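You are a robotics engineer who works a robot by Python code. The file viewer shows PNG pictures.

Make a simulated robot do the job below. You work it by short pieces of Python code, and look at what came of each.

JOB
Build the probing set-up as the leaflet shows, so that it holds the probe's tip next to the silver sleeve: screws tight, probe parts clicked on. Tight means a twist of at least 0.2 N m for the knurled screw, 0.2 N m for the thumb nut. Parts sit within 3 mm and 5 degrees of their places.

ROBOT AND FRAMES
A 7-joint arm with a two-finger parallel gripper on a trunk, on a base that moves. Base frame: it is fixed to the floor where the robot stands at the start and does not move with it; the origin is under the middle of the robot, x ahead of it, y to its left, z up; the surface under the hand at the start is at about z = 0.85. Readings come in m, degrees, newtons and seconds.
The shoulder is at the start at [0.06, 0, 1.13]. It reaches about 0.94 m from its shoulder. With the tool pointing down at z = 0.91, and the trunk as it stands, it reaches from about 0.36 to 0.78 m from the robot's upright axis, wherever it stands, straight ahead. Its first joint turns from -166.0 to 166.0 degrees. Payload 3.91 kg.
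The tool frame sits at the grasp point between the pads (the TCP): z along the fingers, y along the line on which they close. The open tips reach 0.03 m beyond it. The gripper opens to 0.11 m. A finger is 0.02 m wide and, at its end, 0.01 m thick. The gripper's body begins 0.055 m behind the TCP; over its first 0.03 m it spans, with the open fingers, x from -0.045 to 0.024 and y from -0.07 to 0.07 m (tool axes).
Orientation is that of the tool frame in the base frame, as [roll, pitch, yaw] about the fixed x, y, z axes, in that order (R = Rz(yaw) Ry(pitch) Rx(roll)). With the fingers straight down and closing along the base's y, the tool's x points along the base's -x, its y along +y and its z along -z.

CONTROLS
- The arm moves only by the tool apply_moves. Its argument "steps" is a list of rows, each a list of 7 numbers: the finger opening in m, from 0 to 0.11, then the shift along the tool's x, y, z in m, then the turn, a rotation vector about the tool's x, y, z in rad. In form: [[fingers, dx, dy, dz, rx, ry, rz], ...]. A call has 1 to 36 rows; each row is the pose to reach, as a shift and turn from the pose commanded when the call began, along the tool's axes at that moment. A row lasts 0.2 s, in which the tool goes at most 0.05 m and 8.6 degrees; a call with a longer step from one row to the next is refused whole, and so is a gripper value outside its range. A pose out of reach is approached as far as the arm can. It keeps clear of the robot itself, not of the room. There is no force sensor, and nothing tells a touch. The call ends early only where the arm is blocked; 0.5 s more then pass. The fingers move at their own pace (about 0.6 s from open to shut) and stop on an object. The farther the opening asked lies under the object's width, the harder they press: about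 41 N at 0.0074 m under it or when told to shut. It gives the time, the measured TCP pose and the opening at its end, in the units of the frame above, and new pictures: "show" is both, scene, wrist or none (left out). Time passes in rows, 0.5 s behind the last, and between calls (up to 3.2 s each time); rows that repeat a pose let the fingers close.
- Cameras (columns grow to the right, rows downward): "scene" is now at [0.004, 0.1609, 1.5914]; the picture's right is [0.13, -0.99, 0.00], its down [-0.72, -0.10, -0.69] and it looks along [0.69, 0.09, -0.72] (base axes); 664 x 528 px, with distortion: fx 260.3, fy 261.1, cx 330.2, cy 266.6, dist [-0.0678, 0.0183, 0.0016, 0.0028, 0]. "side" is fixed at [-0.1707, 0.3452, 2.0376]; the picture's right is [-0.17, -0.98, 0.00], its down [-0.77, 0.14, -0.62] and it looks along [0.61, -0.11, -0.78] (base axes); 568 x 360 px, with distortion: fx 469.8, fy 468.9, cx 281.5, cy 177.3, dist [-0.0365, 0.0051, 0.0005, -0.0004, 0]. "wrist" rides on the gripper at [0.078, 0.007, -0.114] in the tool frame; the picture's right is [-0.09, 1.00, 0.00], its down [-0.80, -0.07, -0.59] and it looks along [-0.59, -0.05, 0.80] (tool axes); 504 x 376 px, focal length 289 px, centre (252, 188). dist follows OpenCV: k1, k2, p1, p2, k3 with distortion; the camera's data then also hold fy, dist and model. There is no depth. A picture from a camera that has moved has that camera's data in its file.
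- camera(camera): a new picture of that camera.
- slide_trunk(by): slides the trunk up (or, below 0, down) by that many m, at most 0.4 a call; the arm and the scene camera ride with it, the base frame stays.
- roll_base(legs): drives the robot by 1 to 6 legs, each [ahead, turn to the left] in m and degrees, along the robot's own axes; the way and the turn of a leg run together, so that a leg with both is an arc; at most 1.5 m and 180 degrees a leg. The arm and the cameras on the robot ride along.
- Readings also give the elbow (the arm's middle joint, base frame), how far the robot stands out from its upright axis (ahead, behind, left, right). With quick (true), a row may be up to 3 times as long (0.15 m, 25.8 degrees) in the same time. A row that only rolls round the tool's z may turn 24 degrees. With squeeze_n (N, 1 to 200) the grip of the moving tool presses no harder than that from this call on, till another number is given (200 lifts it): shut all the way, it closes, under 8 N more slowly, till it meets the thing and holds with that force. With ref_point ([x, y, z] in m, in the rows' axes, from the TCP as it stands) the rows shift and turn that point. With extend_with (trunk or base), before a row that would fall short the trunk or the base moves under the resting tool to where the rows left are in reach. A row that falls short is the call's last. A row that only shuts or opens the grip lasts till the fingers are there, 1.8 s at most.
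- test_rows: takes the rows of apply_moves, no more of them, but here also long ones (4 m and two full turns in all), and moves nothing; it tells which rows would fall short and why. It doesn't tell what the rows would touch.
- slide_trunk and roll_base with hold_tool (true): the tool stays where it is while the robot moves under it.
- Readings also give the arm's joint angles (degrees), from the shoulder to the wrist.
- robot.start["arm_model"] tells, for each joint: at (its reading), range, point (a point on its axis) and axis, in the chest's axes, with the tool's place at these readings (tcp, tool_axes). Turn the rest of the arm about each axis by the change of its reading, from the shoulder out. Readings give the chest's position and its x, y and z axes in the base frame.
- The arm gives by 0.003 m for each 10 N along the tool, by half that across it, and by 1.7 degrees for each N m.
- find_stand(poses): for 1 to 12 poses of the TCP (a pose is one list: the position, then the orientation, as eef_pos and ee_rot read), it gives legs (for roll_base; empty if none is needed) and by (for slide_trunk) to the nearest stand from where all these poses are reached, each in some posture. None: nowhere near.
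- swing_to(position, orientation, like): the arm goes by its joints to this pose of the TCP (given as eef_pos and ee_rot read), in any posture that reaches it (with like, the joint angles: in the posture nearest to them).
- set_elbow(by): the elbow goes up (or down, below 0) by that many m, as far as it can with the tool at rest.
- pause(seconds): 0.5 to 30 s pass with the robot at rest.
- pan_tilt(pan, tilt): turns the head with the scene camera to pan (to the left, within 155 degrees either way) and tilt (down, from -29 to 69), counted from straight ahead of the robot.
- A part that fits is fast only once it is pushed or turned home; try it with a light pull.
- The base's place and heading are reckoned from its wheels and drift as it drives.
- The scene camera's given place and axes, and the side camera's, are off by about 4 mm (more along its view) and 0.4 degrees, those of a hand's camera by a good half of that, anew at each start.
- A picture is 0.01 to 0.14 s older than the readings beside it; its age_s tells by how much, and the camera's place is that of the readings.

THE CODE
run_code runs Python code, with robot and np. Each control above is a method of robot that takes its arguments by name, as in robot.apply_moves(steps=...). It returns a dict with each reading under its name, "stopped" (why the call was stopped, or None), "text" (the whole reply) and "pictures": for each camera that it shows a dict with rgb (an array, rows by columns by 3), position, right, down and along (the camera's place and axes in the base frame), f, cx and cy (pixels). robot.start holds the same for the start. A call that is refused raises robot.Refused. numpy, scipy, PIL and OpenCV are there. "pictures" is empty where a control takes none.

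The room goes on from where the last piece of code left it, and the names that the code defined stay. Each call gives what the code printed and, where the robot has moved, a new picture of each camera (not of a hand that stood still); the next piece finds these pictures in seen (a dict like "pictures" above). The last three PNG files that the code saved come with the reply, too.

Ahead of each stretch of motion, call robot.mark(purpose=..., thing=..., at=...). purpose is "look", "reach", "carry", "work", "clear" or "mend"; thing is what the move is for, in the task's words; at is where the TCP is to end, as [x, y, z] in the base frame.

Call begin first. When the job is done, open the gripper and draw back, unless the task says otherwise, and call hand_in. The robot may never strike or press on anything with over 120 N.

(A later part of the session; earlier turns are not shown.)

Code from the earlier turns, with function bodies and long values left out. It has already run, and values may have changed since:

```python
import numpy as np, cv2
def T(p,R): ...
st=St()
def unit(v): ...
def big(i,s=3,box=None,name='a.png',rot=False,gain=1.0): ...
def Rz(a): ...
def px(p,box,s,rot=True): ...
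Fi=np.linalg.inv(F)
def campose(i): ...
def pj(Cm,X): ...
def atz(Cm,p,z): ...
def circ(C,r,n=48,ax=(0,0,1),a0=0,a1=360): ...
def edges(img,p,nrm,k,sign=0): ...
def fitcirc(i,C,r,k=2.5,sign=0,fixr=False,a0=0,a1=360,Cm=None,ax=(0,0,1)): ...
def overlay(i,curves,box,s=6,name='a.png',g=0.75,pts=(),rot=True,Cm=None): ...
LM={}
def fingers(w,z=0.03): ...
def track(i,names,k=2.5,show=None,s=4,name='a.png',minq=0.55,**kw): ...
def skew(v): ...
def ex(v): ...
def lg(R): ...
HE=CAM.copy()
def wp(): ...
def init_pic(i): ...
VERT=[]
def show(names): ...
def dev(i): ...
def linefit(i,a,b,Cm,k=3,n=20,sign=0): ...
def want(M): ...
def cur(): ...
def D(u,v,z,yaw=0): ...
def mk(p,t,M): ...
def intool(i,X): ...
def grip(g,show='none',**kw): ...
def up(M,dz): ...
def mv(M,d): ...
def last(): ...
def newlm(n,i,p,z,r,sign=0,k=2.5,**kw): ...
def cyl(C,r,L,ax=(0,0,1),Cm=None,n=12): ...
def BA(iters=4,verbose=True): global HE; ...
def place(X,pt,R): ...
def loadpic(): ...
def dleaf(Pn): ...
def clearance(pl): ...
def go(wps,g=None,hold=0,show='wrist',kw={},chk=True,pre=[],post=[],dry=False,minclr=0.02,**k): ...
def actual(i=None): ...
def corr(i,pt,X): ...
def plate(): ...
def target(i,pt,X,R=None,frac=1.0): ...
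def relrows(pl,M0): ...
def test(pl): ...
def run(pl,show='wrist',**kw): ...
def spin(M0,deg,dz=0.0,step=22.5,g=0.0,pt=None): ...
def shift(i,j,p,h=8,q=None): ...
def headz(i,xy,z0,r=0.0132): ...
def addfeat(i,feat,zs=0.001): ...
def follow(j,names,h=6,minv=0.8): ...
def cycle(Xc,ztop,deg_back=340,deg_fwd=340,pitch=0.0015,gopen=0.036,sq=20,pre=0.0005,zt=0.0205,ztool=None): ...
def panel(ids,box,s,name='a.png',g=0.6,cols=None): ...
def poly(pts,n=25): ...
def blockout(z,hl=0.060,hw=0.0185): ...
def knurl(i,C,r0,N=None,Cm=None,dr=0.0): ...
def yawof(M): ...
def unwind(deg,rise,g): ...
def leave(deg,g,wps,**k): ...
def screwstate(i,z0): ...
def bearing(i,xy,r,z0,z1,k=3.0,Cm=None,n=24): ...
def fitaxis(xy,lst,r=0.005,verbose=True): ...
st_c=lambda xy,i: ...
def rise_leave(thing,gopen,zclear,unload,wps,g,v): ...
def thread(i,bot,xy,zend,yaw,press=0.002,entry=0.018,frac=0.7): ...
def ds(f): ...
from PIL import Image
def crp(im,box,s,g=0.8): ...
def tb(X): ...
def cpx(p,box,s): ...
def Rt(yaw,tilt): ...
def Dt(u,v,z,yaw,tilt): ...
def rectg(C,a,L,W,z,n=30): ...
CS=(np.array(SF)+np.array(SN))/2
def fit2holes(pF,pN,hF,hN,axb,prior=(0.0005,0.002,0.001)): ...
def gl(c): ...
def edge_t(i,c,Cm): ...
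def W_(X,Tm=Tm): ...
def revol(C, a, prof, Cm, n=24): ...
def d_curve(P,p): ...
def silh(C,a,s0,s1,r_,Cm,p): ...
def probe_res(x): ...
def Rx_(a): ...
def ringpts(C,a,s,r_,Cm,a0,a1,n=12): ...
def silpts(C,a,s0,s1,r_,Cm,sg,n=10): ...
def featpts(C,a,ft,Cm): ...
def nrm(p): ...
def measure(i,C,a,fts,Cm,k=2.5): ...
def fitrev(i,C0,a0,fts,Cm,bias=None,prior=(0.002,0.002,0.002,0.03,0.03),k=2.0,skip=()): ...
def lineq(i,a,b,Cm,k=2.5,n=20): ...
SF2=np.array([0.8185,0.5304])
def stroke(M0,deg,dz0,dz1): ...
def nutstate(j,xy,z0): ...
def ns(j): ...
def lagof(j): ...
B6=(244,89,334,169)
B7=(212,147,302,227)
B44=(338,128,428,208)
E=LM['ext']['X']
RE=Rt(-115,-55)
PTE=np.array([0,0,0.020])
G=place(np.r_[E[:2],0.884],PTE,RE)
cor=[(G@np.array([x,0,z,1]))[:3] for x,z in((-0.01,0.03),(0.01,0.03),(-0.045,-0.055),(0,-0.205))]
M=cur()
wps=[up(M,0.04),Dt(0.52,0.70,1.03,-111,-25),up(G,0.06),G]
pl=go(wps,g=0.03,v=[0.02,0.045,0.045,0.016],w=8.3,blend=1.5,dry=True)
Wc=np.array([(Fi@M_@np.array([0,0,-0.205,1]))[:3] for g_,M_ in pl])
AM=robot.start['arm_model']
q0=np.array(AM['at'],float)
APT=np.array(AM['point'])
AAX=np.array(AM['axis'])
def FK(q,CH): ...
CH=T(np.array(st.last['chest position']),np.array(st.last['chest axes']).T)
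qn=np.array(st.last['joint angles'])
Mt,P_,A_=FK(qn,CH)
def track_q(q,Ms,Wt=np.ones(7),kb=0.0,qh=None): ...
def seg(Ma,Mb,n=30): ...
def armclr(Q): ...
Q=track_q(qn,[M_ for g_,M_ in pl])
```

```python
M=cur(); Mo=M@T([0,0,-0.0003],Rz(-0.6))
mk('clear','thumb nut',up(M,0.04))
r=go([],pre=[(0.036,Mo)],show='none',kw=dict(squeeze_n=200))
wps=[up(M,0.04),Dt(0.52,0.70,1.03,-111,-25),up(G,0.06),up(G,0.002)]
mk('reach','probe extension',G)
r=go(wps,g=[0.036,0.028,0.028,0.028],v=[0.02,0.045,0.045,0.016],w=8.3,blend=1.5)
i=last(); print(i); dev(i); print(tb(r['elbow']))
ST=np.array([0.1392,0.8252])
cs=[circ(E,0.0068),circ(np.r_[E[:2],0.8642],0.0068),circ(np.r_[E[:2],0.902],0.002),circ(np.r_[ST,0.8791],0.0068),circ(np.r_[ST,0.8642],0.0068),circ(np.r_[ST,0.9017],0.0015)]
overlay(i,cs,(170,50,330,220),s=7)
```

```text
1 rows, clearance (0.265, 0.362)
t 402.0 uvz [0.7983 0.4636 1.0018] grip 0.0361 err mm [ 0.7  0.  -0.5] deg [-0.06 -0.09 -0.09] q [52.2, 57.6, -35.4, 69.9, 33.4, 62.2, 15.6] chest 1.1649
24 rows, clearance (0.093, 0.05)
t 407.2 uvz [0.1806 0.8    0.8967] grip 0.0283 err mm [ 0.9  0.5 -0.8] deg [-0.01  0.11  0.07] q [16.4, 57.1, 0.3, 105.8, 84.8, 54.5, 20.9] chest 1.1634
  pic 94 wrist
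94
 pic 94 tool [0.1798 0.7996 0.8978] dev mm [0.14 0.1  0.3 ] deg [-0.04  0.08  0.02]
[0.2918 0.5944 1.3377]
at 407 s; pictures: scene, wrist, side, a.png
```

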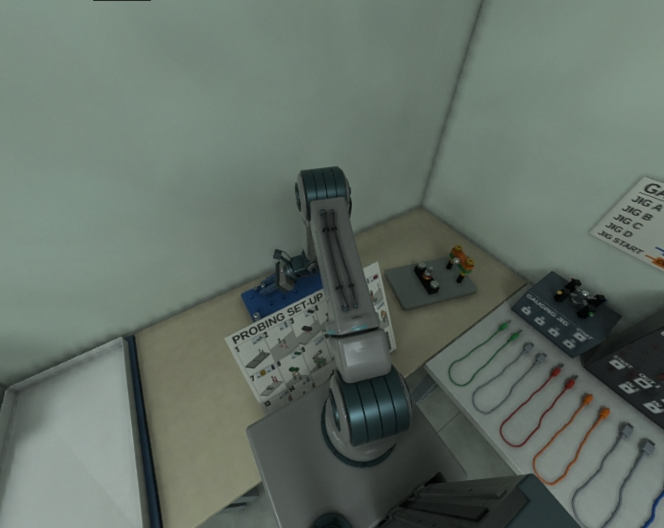

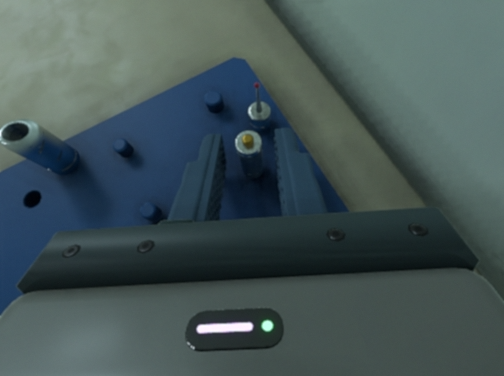

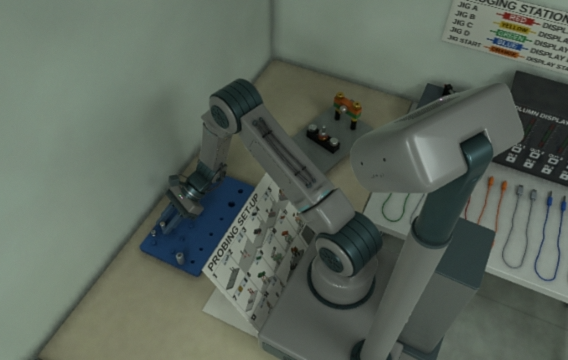

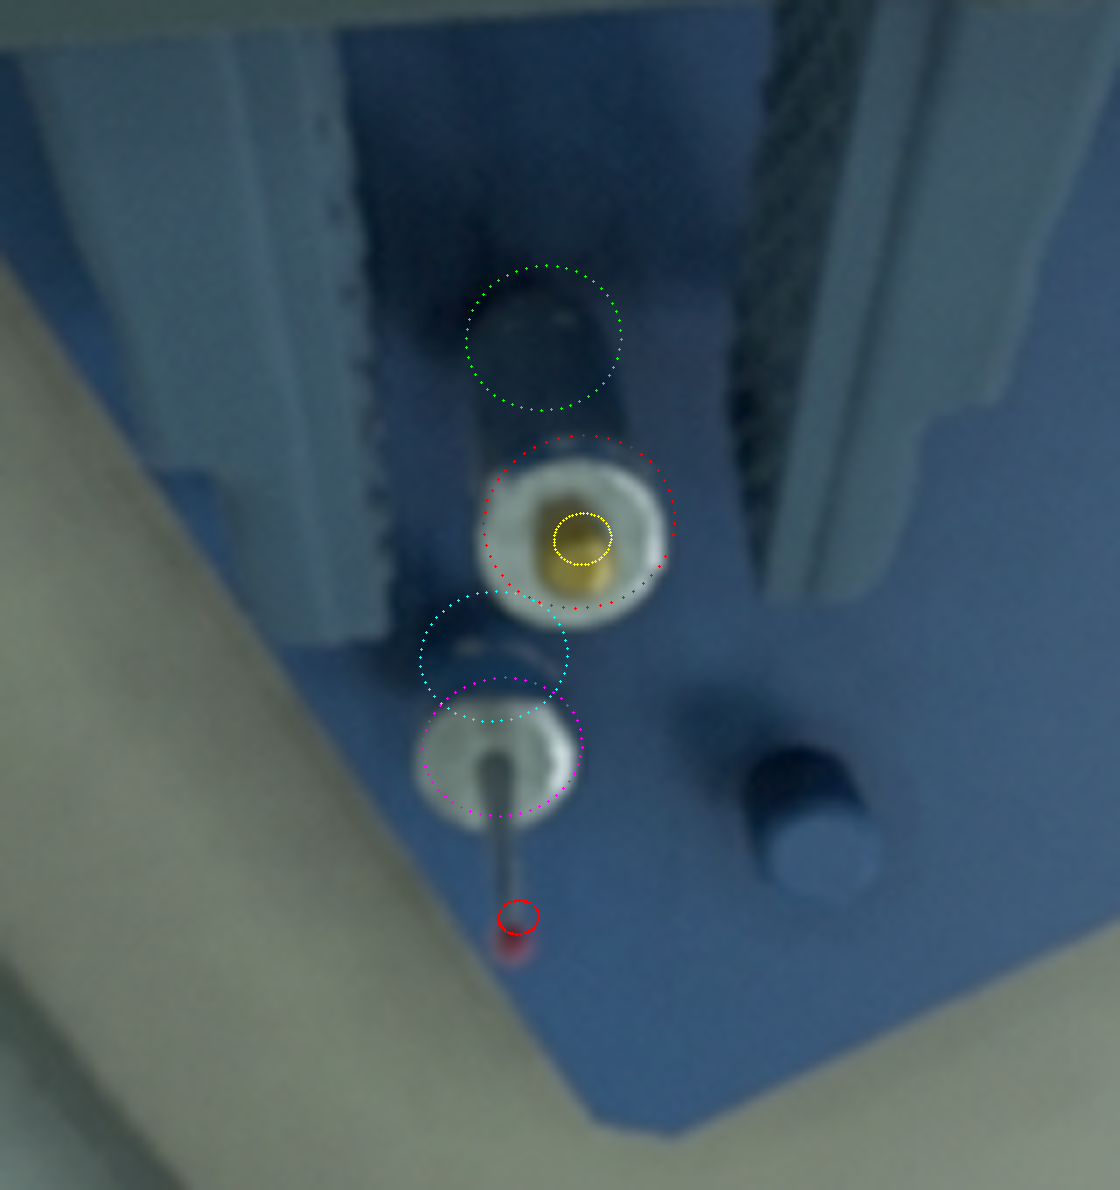

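```python
B94=(170,50,330,220)
def redc(i,p,h=3):
    im=st.pics[i]['rgb'].astype(float); x0,y0=int(round(p[0])),int(round(p[1])); w=im[y0-h:y0+h+1,x0-h:x0+h+1]; s_=w[...,0]/(w.sum(2)+1); s_=np.clip(s_-np.median(s_)-0.3*(s_.max()-np.median(s_)),0,None)
    yy,xx=np.mgrid[y0-h:y0+h+1,x0-h:x0+h+1]; return np.array([(xx*s_).sum(),(yy*s_).sum()])/s_.sum()
ro={6:px((255,181),B6,7),7:px((233,132),B7,7),44:px((176,49),B44,7),94:px((512,946),B94,7)}
ro={k:redc(k,p) for k,p in ro.items()}; print(ro)
LM['ruby']=dict(X=np.r_[ST,0.9017],r=0.0015,obs=ro,sign=0,w=1.3)
LM['hub']=dict(X=np.r_[ST,0.8791],r=0.0068,obs={},sign=0,w=1.3)
for k,p in {6:px((268,224),B6,7),7:px((241,219),B7,7),44:px((264,185),B44,7),94:px((496,762),B94,7)}.items():
    f_=fitcirc(k,atz(campose(k),p,0.8791),0.0068,k=1.5); print(k,np.round(p,1),f_ and (np.round(f_['p'],1),round(f_['r'],4),f_['q']))
    LM['hub']['obs'][k]=f_['p'] if f_ and f_['q']>0.7 else p
f_=fitcirc(94,atz(campose(94),px((572,543),B94,7),0.8996),0.0068,k=1.5); print(f_); LM['ext']['obs'][94]=f_['p']
VERT.append(('ruby','hub',np.array([0,0,0.0226]),np.array([0.0003,0.0003,0.01])))
track(94,['t1'],k=4)
BA(); dev(94); show(['ext','hub','ruby'])
print(intool(94,LM['ext']['X']))
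E=LM['ext']['X']; ST=LM['hub']['X'][:2]
cs=[circ(E,0.0068),circ(np.r_[E[:2],0.8642],0.0058),circ(np.r_[E[:2],0.9055],0.0022),circ(LM['hub']['X'],0.0068),circ(np.r_[ST,0.8642],0.0058),circ(LM['ruby']['X'],0.0015)]
overlay(94,cs,(200,70,300,200),s=9,g=0.5)
big(94,s=8,box=(0,100,110,220),rot=True,gain=1.5,name='b.png')
```

```text
{6: array([297.312 , 143.1134]), 7: array([268.5394, 207.7912]), 44: array([402.6634, 200.3966]), 94: array([256.3012,  84.9268])}
6 [295.1 136.4] (array([295.5, 136.2]), np.float64(0.0071), 0.9666666666666667)
7 [267.  195.1] (array([267.4, 194.1]), np.float64(0.0067), 0.8)
44 [389.7 181. ] (array([389.8, 180.9]), np.float64(0.0068), 0.8)
94 [258.6 110.6] (array([258.8, 110.4]), np.float64(0.0067), 0.9333333333333333)
{'p': array([247.659 , 141.6676]), 'r': np.float64(0.006621157383659992), 'C': array([0.1636, 0.8076, 0.8996]), 'rms': 0.12844424500086654, 'q': 0.95}
t1 d [-0.03 -2.51] r 5.62 q 1.0 
BA rms 0.16 worst [(0.6, 'B3', 33), (0.5, 'pin1', 8), (0.5, 'S1', 68), (0.4, 'sleeve', 6)] HE mm [ 1.32  1.17 -2.08] deg [0.06 0.02 0.04] sd [0.21 0.17 0.31]
 pic 94 tool [0.1804 0.7992 0.8974] dev mm [ 0.68 -0.34 -0.09] deg [-0.06  0.09  0.06]
  ext [0.1647 0.8069 0.8997] sd [0.2 0.3 0.5] r 6.6 [6, 7, 44, 94]
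  hub [0.1385 0.826  0.8778] sd [0.3 0.3 0.6] r 6.8 [6, 7, 44, 94]
  ruby [0.1385 0.826  0.9017] sd [0.3 0.3 0.5] r 1.5 [6, 7, 44, 94]
[0.0119 0.0004 0.0131]
at 407 s; pictures: a.png, b.png
```

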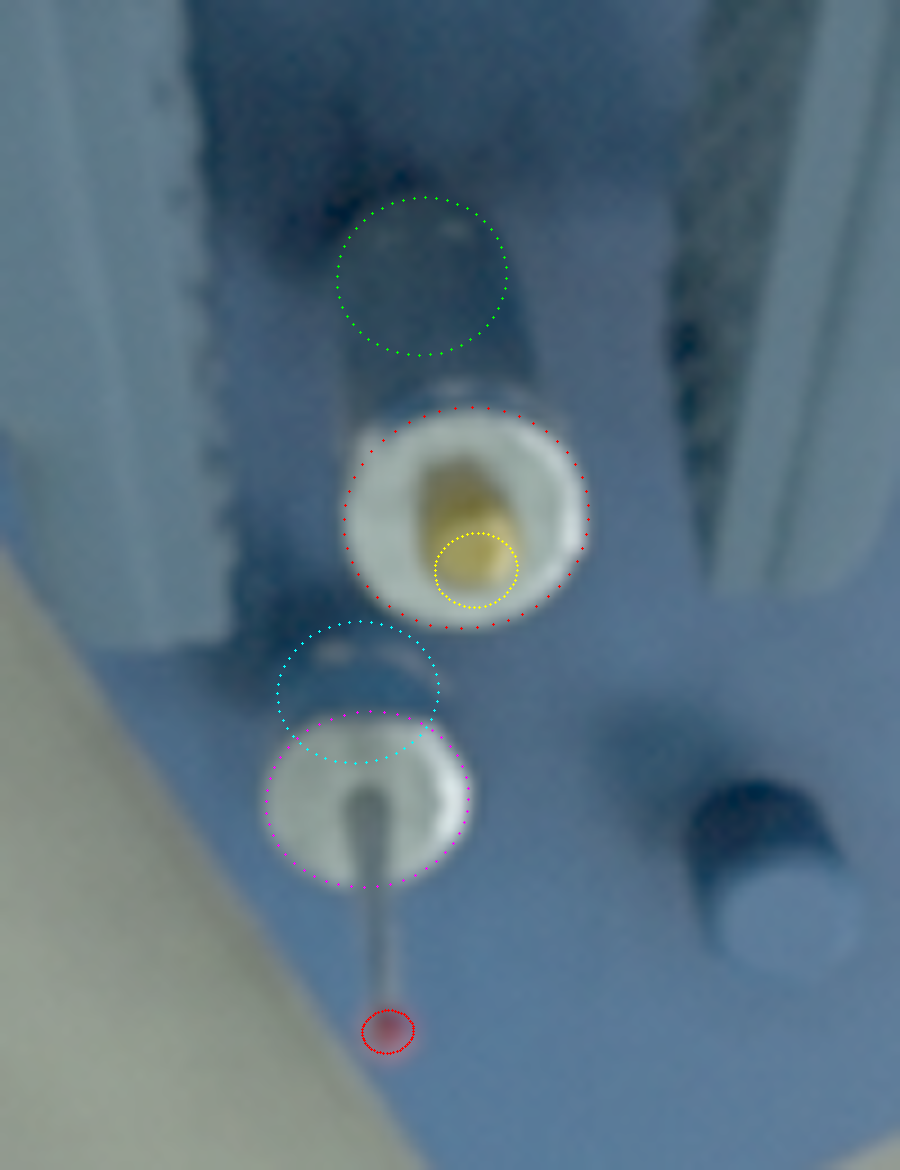

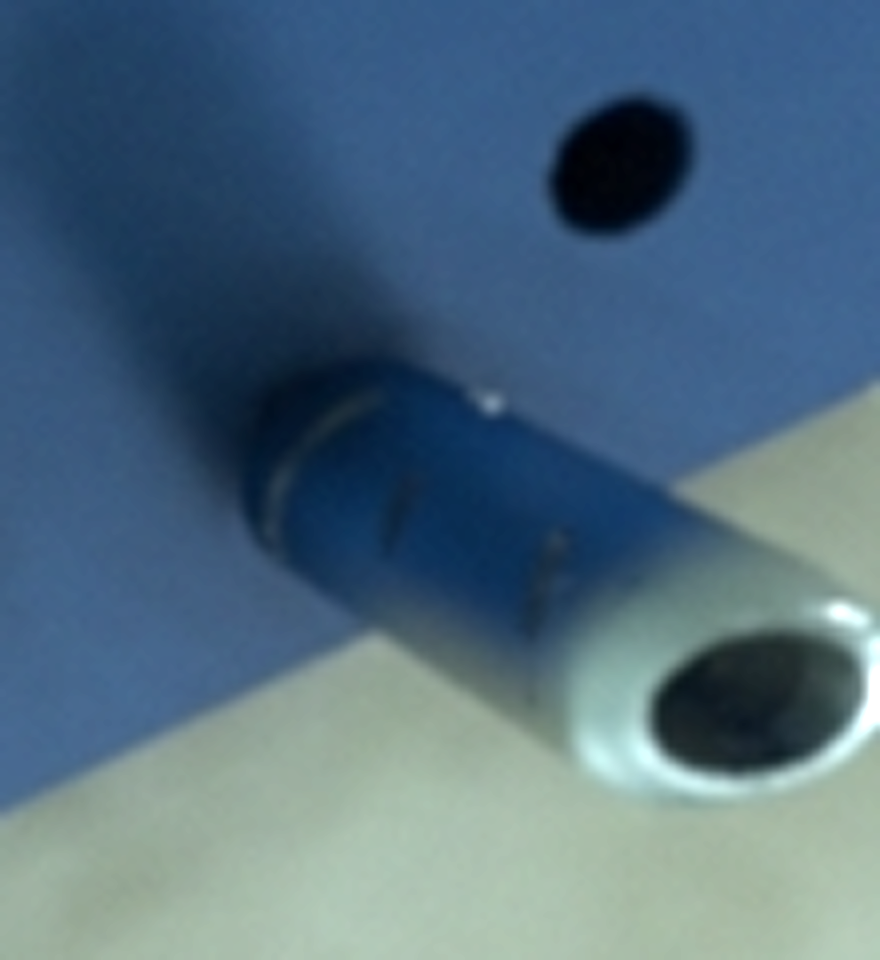

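```python
P0=np.r_[CS+np.array([-0.0002,-0.0003]),0.953]; PAx=np.array([np.cos(np.radians(-16.7)),np.sin(np.radians(-16.7)),0])
for k in (87,88,89,92):
    track(k,['S1','S2'],minq=0.75)
def addlm(n,X,r_,ids,minq=0.7,k=2.5,sign=0):
    LM[n]=dict(X=np.array(X,float),r=r_,obs={},sign=sign)
    for i in ids:
        f_=fitcirc(i,LM[n]['X'],r_,k=k,sign=sign); print(n,i,f_ and (np.round(f_['C'],4),round(f_['r'],4),round(f_['q'],2)))
        if f_ and f_['q']>=minq: LM[n]['obs'][i]=f_['p']
addlm('NF',np.r_[SF2,0.9838],0.0132,(87,88,89,90,91,92,93))
BA(); show(['NF','TN','S1','S2','MT'])
prof=[(-0.0432,0.0028),(-0.0422,0.0036),(-0.0368,0.0036),(-0.0368,0.0085),(-0.030,0.0085),(-0.0245,0.0125),(-0.0144,0.0125)]
ims=[]
for i in (93,75,77,84):
    p=pj(campose(i),(P0-0.033*PAx)[None])[0]; bx=(int(p[0])-35,int(p[1])-35,int(p[0])+35,int(p[1])+35)
    s_,r_=revol(P0,PAx,prof,campose(i)); overlay(i,[s_,r_],bx,s=10); ims.append(np.array(Image.open('a.png'))); print(i,bx)
Image.fromarray(np.vstack([np.hstack(ims[:2]),np.hstack(ims[2:])])).save('a.png')
```

```text
S1 d [0.81 0.95] r 14.4 q 0.62 REJ
S2 d [-0.65 -0.04] r 12.64 q 0.77 
S1 d [ 0.32 -0.03] r 13.19 q 1.0 
S2 d [0.73 0.27] r 13.24 q 0.53 REJ
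S1 d [ 0.26 -0.09] r 13.24 q 1.0 
S2 d [0.53 1.55] r 14.43 q 0.52 REJ
S1 d [ 0.48 -0.53] r 13.25 q 0.95 
S2 d [-0.16  0.9 ] r 15.02 q 0.48 REJ
NF 87 (array([0.8179, 0.5309, 0.9843]), np.float64(0.0132), 0.9)
NF 88 (array([0.8181, 0.5304, 0.9841]), np.float64(0.0131), 0.85)
NF 89 (array([0.818 , 0.5298, 0.9841]), np.float64(0.013), 0.9)
NF 90 (array([0.8188, 0.5304, 0.9836]), np.float64(0.0131), 0.83)
NF 91 (array([0.8182, 0.5298, 0.984 ]), np.float64(0.013), 0.87)
NF 92 (array([0.8183, 0.5301, 0.9839]), np.float64(0.013), 0.87)
NF 93 (array([0.8185, 0.5305, 0.9838]), np.float64(0.0131), 0.87)
BA rms 0.15 worst [(0.6, 'B3', 33), (0.5, 'S1', 68), (0.5, 'pin1', 8), (0.4, 'sleeve', 6)] HE mm [ 1.36  1.16 -2.08] deg [0.06 0.   0.03] sd [0.2  0.16 0.3 ]
  NF [0.8181 0.5303 0.9842] sd [0.3 0.3 0.6] r 13.2 [87, 88, 89, 90, 91, 92, 93]
  TN [0.7978 0.4637 0.9815] sd [0.2 0.3 0.6] r 3.2 [54, 53, 59, 79]
  S1 [0.7039 0.576  0.9122] sd [0.1 0.1 0.3] r 13.5 [33, 34, 40, 46, 49, 50, 66, 68, 75, 88, 89, 92]
  S2 [0.6777 0.4881 0.9122] sd [0.1 0.1 0.3] r 13.4 [42, 43, 46, 47, 49, 50, 87]
  MT [0.6901 0.5324 0.9458] sd [0.5 1.  0.9] r 6.0 [66, 68, 75]
93 (270, 36, 340, 106)
75 (260, 75, 330, 145)
77 (269, 119, 339, 189)
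84 (235, 154, 305, 224)
at 407 s; pictures: a.png
```

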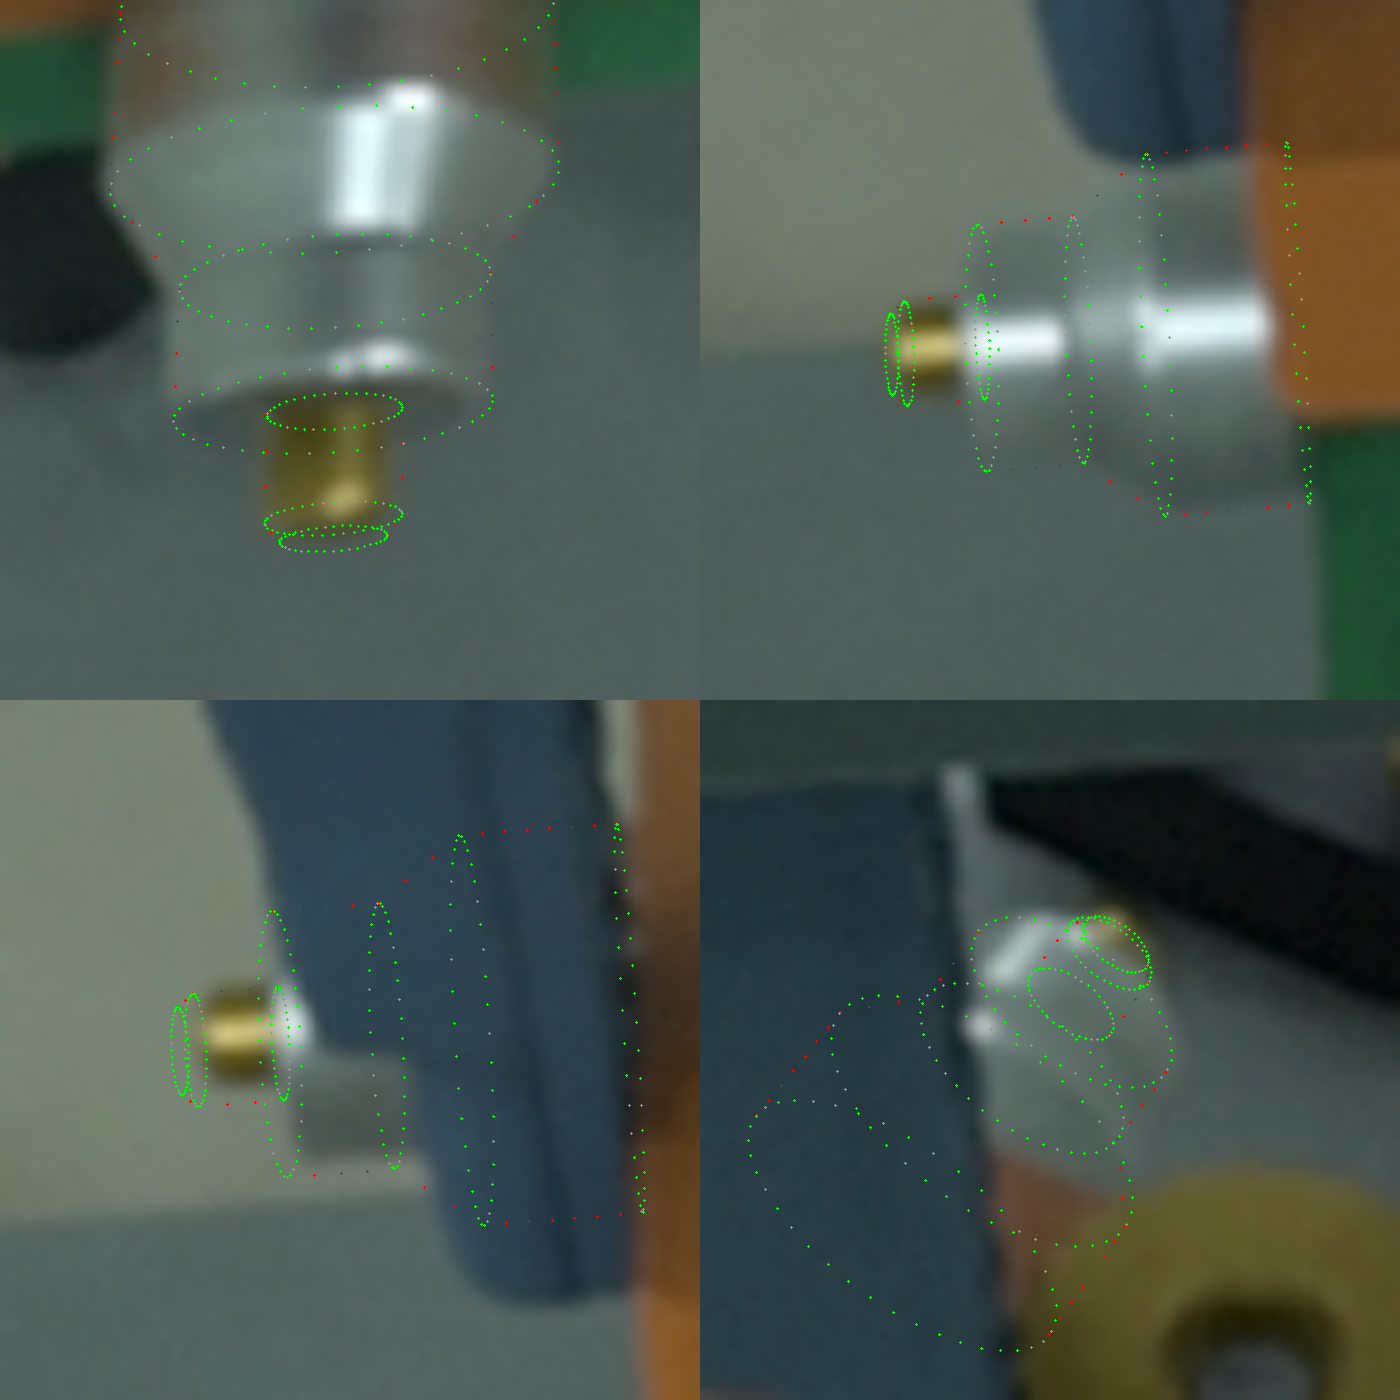

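```python
track(77,['S1','MT','S2'],minq=0.7,k=3.5)
LM['SP']=dict(X=P0-0.0398*PAx,r=0.0036,sign=0,w=1.6,obs={93:px((324,468),(270,36,340,106),10),75:px((236,346),(260,75,330,145),10),77:px((245,336),(269,119,339,189),10)})
BA(); show(['SP','NF','MT']); dev(77); dev(94); show(['ext'])
print((LM['SP']['X']-P0)@PAx,(LM['SP']['X']-P0)@np.cross([0,0,1],PAx))
E=LM['ext']['X']
sE=RE.T@np.array([0,0,-1.0]); zg=E[2]-0.0157; SOC=PTE+0.0193*sE; print(sE,SOC)
RI=Rt(-106.7,35); print(RI@sE)
NOSE=LM['SP']['X']+0.003*PAx
H=place(NOSE-0.016*PAx,SOC,RI); print(H[:3,3])
M=target(94,PTE,np.r_[E[:2],zg],RE,frac=0.8)
wps=[up(M,0.04),Dt(0.42,0.735,1.01,-112,-25),Dt(0.66,0.58,1.04,-108,20),up(H,0.045),H]
pl=go(wps,v=[0.016,0.045,0.045,0.035,0.018],w=8.3,blend=1.5,dry=True)
Q=track_q(np.array(st.last['joint angles']),[M_ for g_,M_ in pl]); print(np.round(np.c_[Q,armclr(Q)],2)[::3]); print(np.round(np.c_[Q,armclr(Q)],2)[-1])
```

```text
S1 d [-1.6   0.95] r 13.4 q 0.83 
MT d [-2.97  0.56] r 5.52 q 0.53 REJ
S2 d [-2.92  2.05] r 13.29 q 0.87 
BA rms 0.15 worst [(0.6, 'B3', 33), (0.5, 'pin1', 8), (0.5, 'S1', 66), (0.4, 'sleeve', 6)] HE mm [ 1.38  1.17 -2.22] deg [0.06 0.01 0.02] sd [0.2  0.16 0.3 ]
  SP [0.77   0.5089 0.9529] sd [0.2 0.3 0.5] r 3.6 [93, 75, 77]
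  NF [0.818  0.5306 0.9839] sd [0.2 0.2 0.5] r 13.2 [87, 88, 89, 90, 91, 92, 93]
  MT [0.6902 0.5324 0.9459] sd [0.5 1.  0.9] r 6.0 [66, 68, 75]
 pic 77 tool [0.7979 0.4623 0.987 ] dev mm [-0.24  0.23  3.79] deg [ 0.01 -0.07  0.08]
 pic 94 tool [0.1803 0.7991 0.8975] dev mm [ 0.58 -0.34 -0.04] deg [-0.06  0.09  0.06]
  ext [0.1647 0.8069 0.8998] sd [0.2 0.3 0.5] r 6.6 [6, 7, 44, 94]
-0.040042969564607026 0.0005394469586647358
[-0.8192  0.      0.5736] [-0.0158  0.      0.0311]
[ 0.9578 -0.2874 -0.    ]
[0.728  0.5215 0.9693]
22 rows (0.079, 0.05) every row is in reach
[[ 16.49  56.51   0.16 106.17  84.68  54.55  21.4    0.18   0.13   0.29   0.59   1.34]
 [ 16.41  49.64  -3.32 108.    78.24  55.11  27.83   0.2    0.14   0.29   0.57   1.38]
 [ 17.07  43.5  -15.47 104.46  59.23  57.49  38.33   0.23   0.16   0.29   0.54   1.42]
 [ 17.33  41.46 -26.61  98.98  43.46  58.7   42.65   0.23   0.18   0.29   0.53   1.43]
 [ 16.44  41.   -37.3   99.72  31.01  49.49  40.82   0.24   0.19   0.29   0.53   1.43]
 [ 17.55  44.37 -45.87 100.32  23.37  35.09  37.8    0.23   0.19   0.31   0.53   1.42]
 [ 21.48  50.69 -47.36 102.93  22.83  16.87  35.29   0.21   0.16   0.33   0.55   1.39]
 [ 23.52  54.3  -44.29 102.84  24.3   12.71  35.58   0.2    0.14   0.35   0.56   1.36]]
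[ 23.52  54.3  -44.29 102.84  24.3   12.71  35.58   0.2    0.14   0.35   0.56   1.36]
at 407 s; pictures: scene, wrist, side
```

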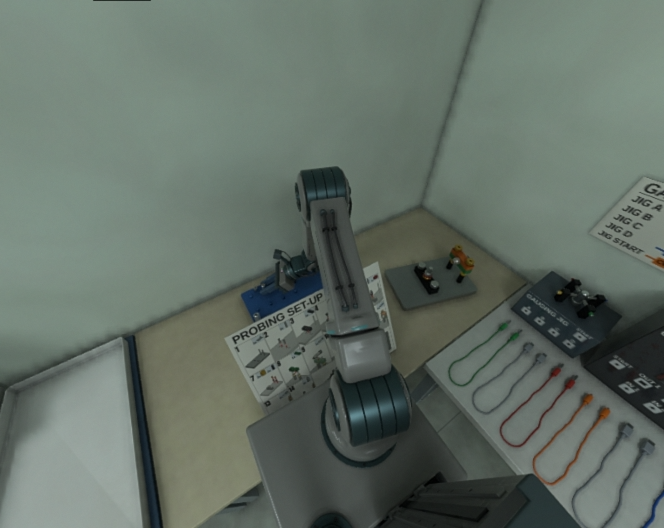

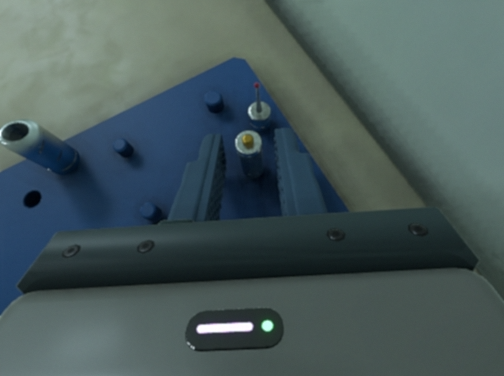

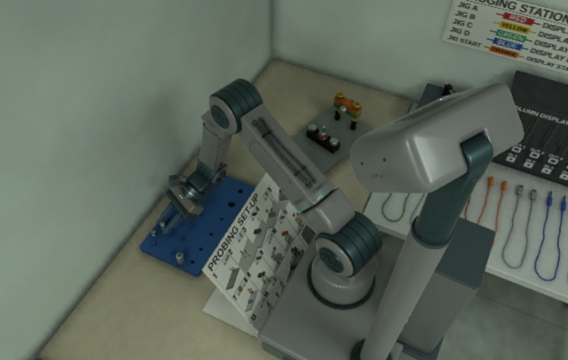

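```python
mk('carry','probe extension',mv(H,0.016*PAx))
r=go([],pre=[(0.020,M),(0.0,M)],show='wrist')
i0=last(); dev(i0)
r=go(wps,v=[0.016,0.045,0.045,0.035,0.018],w=8.3,blend=1.5)
i=last(); print(i); dev(i); print(tb(r['elbow']))
profE=[(0.0193,0.0058),(0.016,0.0058),(0.016,0.0068),(-0.0157,0.0068),(-0.0157,0.0025),(-0.0205,0.0025)]
Tm=st.pics[i]['tool']; P0=LM['SP']['X']+0.0398*PAx
s_,r_=revol((Tm@np.r_[PTE,1])[:3],Tm[:3,:3]@sE,profE,campose(i)); s2,r2=revol(P0,PAx,prof,campose(i))
overlay(i,[s_,r_,s2,r2,circ(LM['NF']['X'],0.0132),circ(LM['MT']['X'],0.006)],(170,60,330,225),s=7)
```

```text
2 rows, clearance (0.132, 0.05)
t 407.9 uvz [0.1798 0.7993 0.897 ] grip 0.0118 err mm [ 0.7 -0.9  1.4] deg [-0.06  0.19  0.12] q [16.3, 57.3, 0.4, 105.7, 84.9, 54.4, 20.9] chest 1.1634
  pic 95 wrist
 pic 95 tool [0.179  0.8    0.8962] dev mm [-0.03 -0.16  0.53] deg [-0.04  0.1   0.06]
22 rows, clearance (0.079, 0.05)
t 412.8 uvz [0.7276 0.522  0.9694] grip 0.0118 err mm [-0.4  0.6  0.1] deg [-0.11 -0.07  0.03] q [23.1, 54.3, -44.4, 102.8, 25.0, 12.7, 34.9] chest 1.1639
  pic 96 wrist
96
 pic 96 tool [0.7279 0.5214 0.9695] dev mm [-0.13 -0.04  0.22] deg [-0.06  0.01 -0.  ]
[0.3468 0.5556 1.3633]
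at 413 s; pictures: scene, wrist, side, a.png
```

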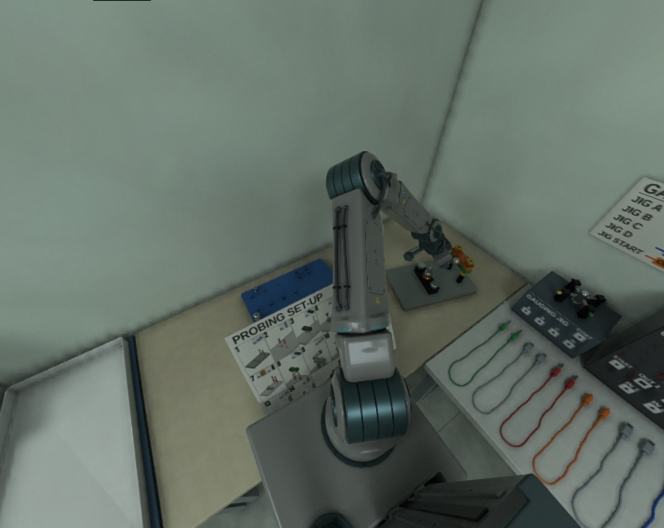

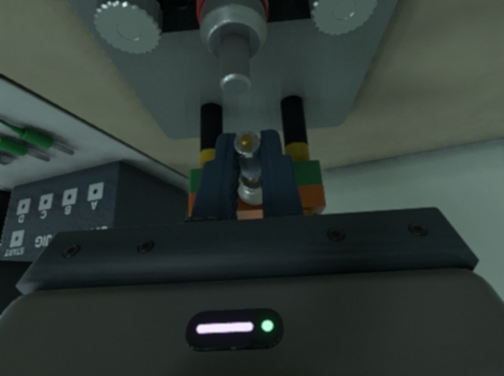

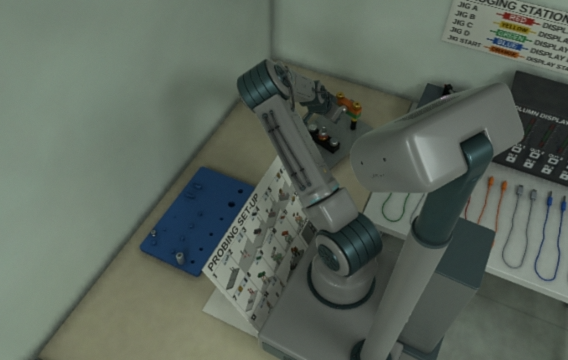

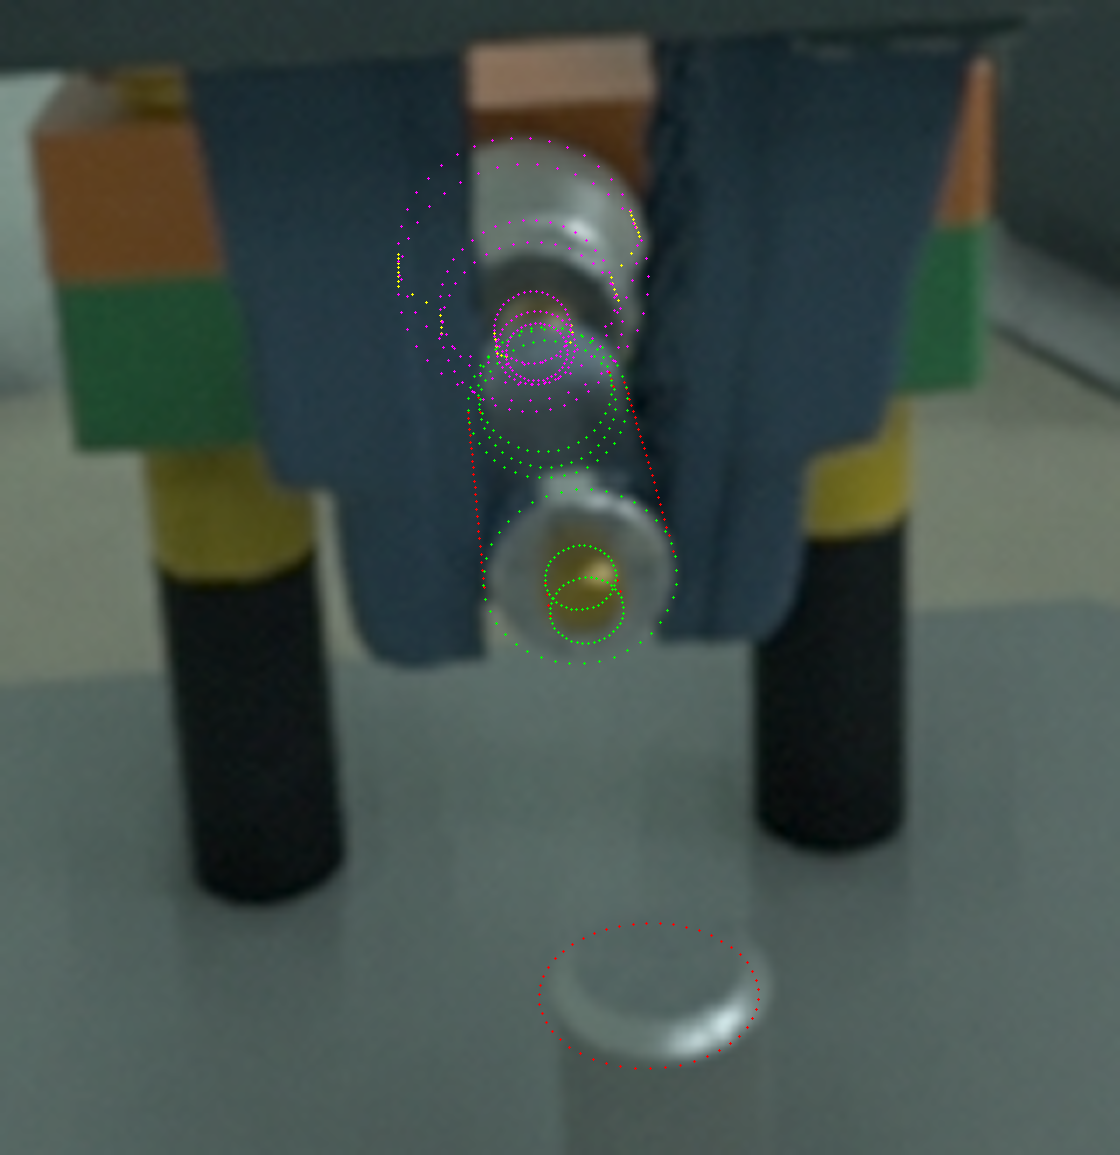

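```python
track(96,['MT','S1','S2'],k=3); BA(); dev(96); show(['MT','SP'])
Cm=campose(96); Tm=st.pics[96]['tool']; P0=LM['SP']['X']+0.0398*PAx
for i in (95,96):
    print(i,fitcirc(i,PTE-0.0157*sE,0.0067,Cm=HE,ax=sE,k=2))
print('E in tool 95',intool(95,E))
s_,r_=revol((Tm@np.r_[PTE,1])[:3],Tm[:3,:3]@sE,profE,Cm); s2,r2=revol(P0,PAx,prof,Cm)
bx=(228,125,274,215)
overlay(96,[s_,r_,s2,r2],bx,s=13,g=0.6); A1=np.array(Image.open('a.png'))
overlay(96,[],bx,s=13,g=0.6); A2=np.array(Image.open('a.png'))
overlay(95,[],bx,s=13,g=0.45); A3=np.array(Image.open('a.png'))
Image.fromarray(np.hstack([A1,A2,A3])).save('a.png')
```

```text
MT d [-1.63  1.61] r 6.03 q 0.85 
S1 d [0.05 1.76] r 12.77 q 0.38 REJ
S2 d [-0.96  0.72] r 13.12 q 0.63 
BA rms 0.15 worst [(0.6, 'B3', 33), (0.5, 'S1', 66), (0.5, 'pin1', 8), (0.4, 'sleeve', 6)] HE mm [ 1.42  1.19 -2.27] deg [0.06 0.   0.03] sd [0.19 0.16 0.28]
 pic 96 tool [0.728  0.5218 0.9693] dev mm [-0.05  0.35  0.03] deg [-0.08  0.02 -0.01]
  MT [0.6903 0.5321 0.9462] sd [0.2 0.2 0.3] r 6.0 [66, 68, 75, 96]
  SP [0.7699 0.5089 0.953 ] sd [0.2 0.3 0.4] r 3.6 [93, 75, 77]
95 {'p': array([246.3569, 142.0391]), 'r': np.float64(0.006562260423948475), 'C': array([ 0.0128, -0.0001,  0.011 ]), 'rms': 0.187571178586029, 'q': 0.9}
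96 {'p': array([246.3859, 142.427 ]), 'r': np.float64(0.006487741816248273), 'C': array([ 0.0127, -0.0001,  0.0108]), 'rms': 0.23814032477138533, 'q': 0.7333333333333333}
E in tool 95 [0.0121 0.0001 0.0109]
at 413 s; pictures: a.png
```

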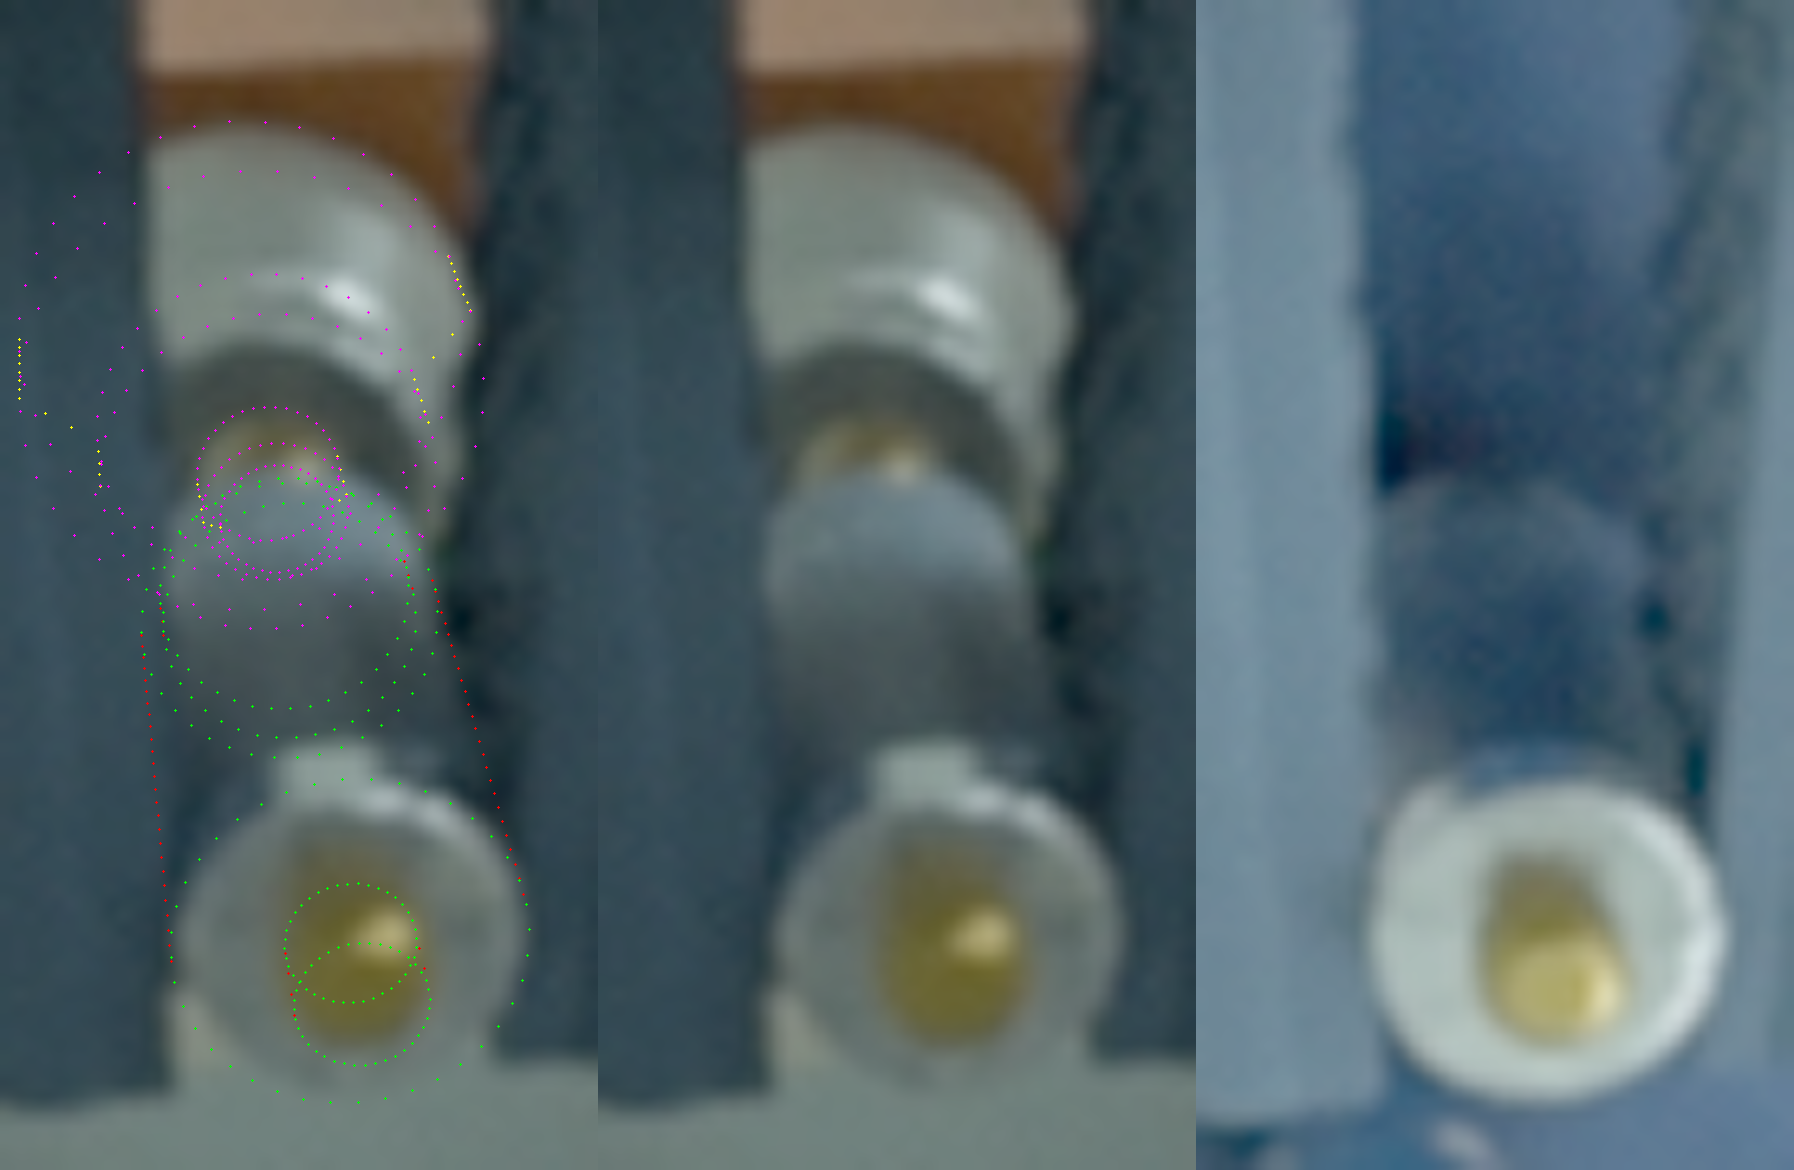

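```python
PLx=np.cross([0,0,1.0],PAx)
def rel(X,O): d=X-O; return np.round(np.array([d@PAx,d@PLx,d[2]])*1e3,2)
NOSE=LM['SP']['X']+0.003*PAx
SOC=PTE+0.0193*sE+np.array([-0.0002,-0.0001,-0.0001])
print(rel((Tm@np.r_[SOC,1])[:3],NOSE))
TE=target(96,SOC,NOSE,RI,frac=0.8)
def pushpose(T0,o): return mv(T0,o*PAx+np.array([0,0,-0.25*max(o,0)]))
mk('work','probe extension',TE)
r=go([mv(TE,-0.009*PAx),TE,pushpose(TE,0.0035)],v=[0.004,0.003,0.002])
j=loadpic(); track(j,['MT'],k=4); BA(verbose=False); dev(j)
Tm=st.pics[j]['tool']; print('socket rel nose',rel((Tm@np.r_[SOC,1])[:3],NOSE))
def view(ids,bx=(225,125,277,215),s=11,g=0.6):
    ims=[]
    for k in ids: overlay(k,[],bx,s=s,g=g); ims.append(np.array(Image.open('a.png')))
    Image.fromarray(np.hstack(ims)).save('a.png')
view([96,j])
```

```text
[-16.03   0.21   0.17]
9 rows, clearance (0.11, 0.28)
t 414.8 uvz [0.7418 0.5176 0.9687] grip 0.0118 err mm [-4.8  1.9  0.4] deg [-0.16  0.25  0.17] q [25.6, 55.0, -43.6, 100.4, 24.8, 13.7, 34.0] chest 1.1649
  pic 97 wrist
MT d [-0.17  2.91] r 5.82 q 0.75 
 pic 97 tool [0.7414 0.5176 0.9685] dev mm [-5.28  1.89  0.22] deg [-0.16  0.27  0.13]
socket rel nose [-2.04  0.06 -0.78]
at 415 s; pictures: scene, wrist, side, a.png
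```

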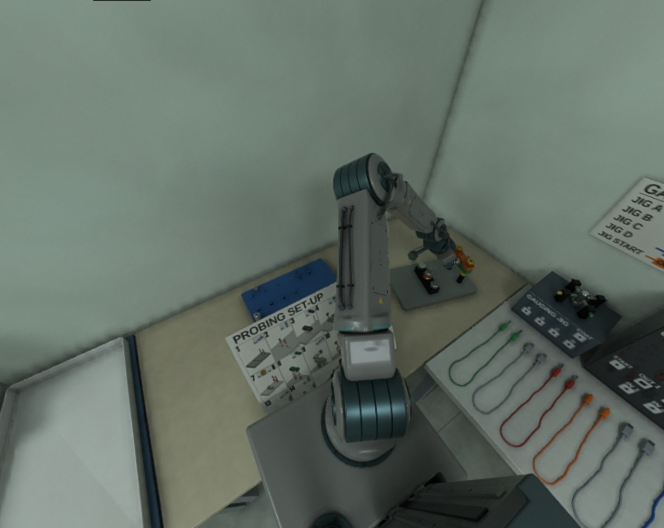

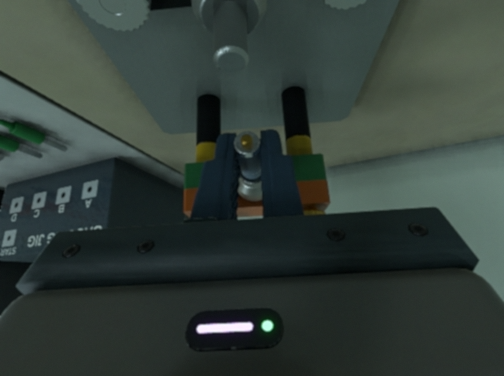

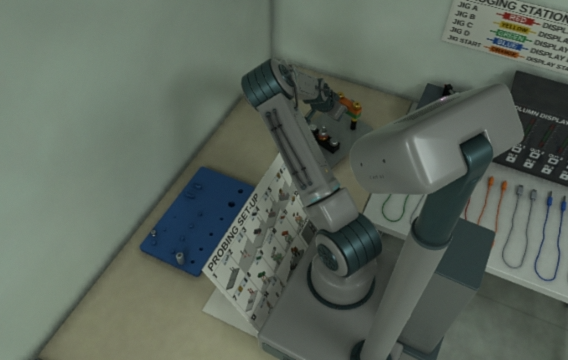

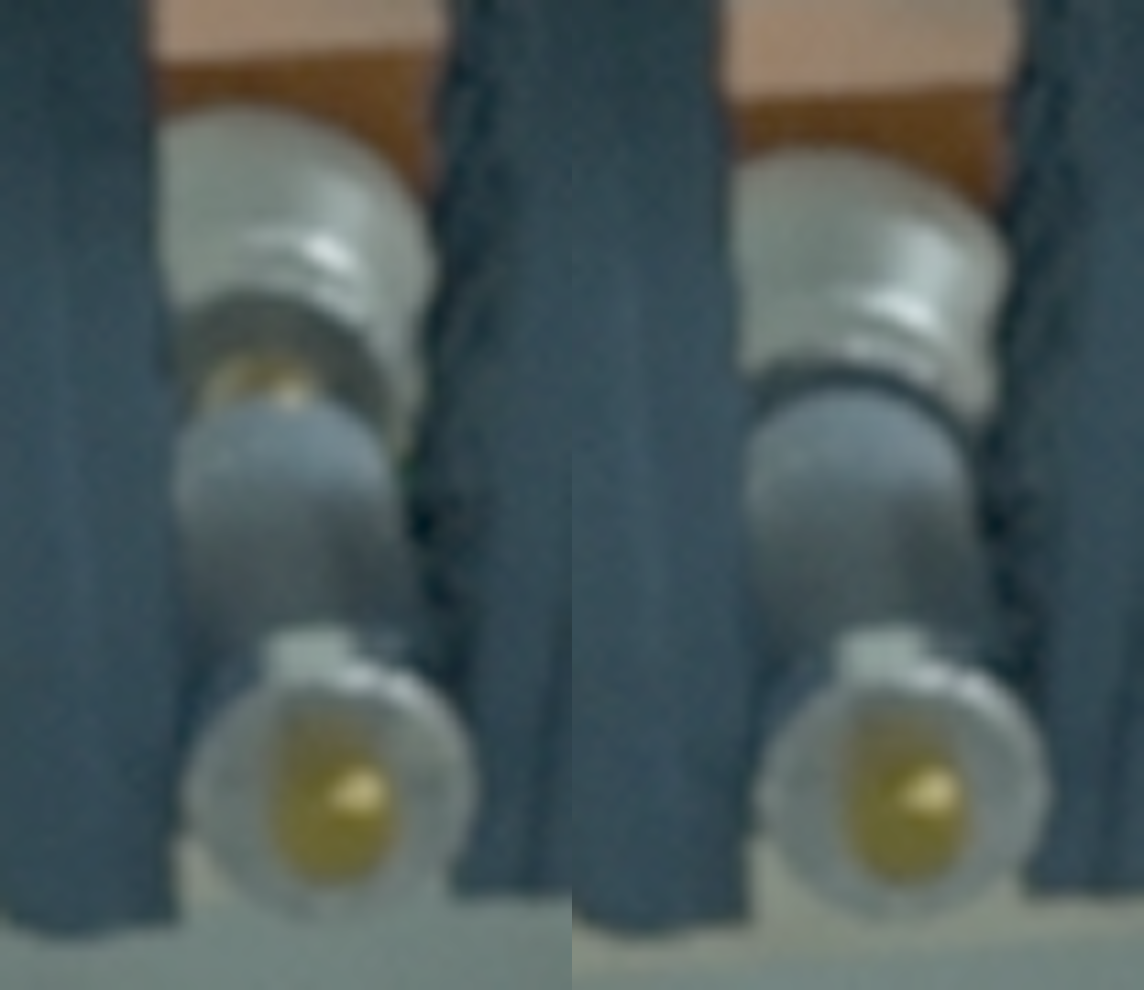

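```python
r=go([mv(TE,0.0058*PAx+np.array([0,0,-0.0002]))],v=[0.002])
j=loadpic(); track(j,['MT'],k=4); BA(verbose=False); dev(j)
Tm=st.pics[j]['tool']; print('socket rel nose',rel((Tm@np.r_[SOC,1])[:3],NOSE))
print(fitcirc(j,PTE-0.0157*sE,0.0067,Cm=HE,ax=sE,k=2)['p'],fitcirc(97,PTE-0.0157*sE,0.0067,Cm=HE,ax=sE,k=2)['p'])
view([96,97,j],s=10)
```

```text
3 rows, clearance (0.127, 0.286)
t 415.5 uvz [0.7441 0.5165 0.9691] grip 0.0118 err mm [-4.8  1.5  0.2] deg [-0.11  0.45  0.27] q [26.0, 54.9, -43.4, 100.1, 24.7, 13.8, 33.7] chest 1.1649
  pic 98 wrist
MT d [-0.24  0.41] r 5.66 q 0.62 
 pic 98 tool [0.7435 0.5167 0.9691] dev mm [-5.32  1.7   0.13] deg [-0.17  0.43  0.16]
socket rel nose [ 0.23 -0.13 -0.29]
[246.4048 142.4958] [246.3412 142.4699]
at 416 s; pictures: scene, wrist, side, a.png
```

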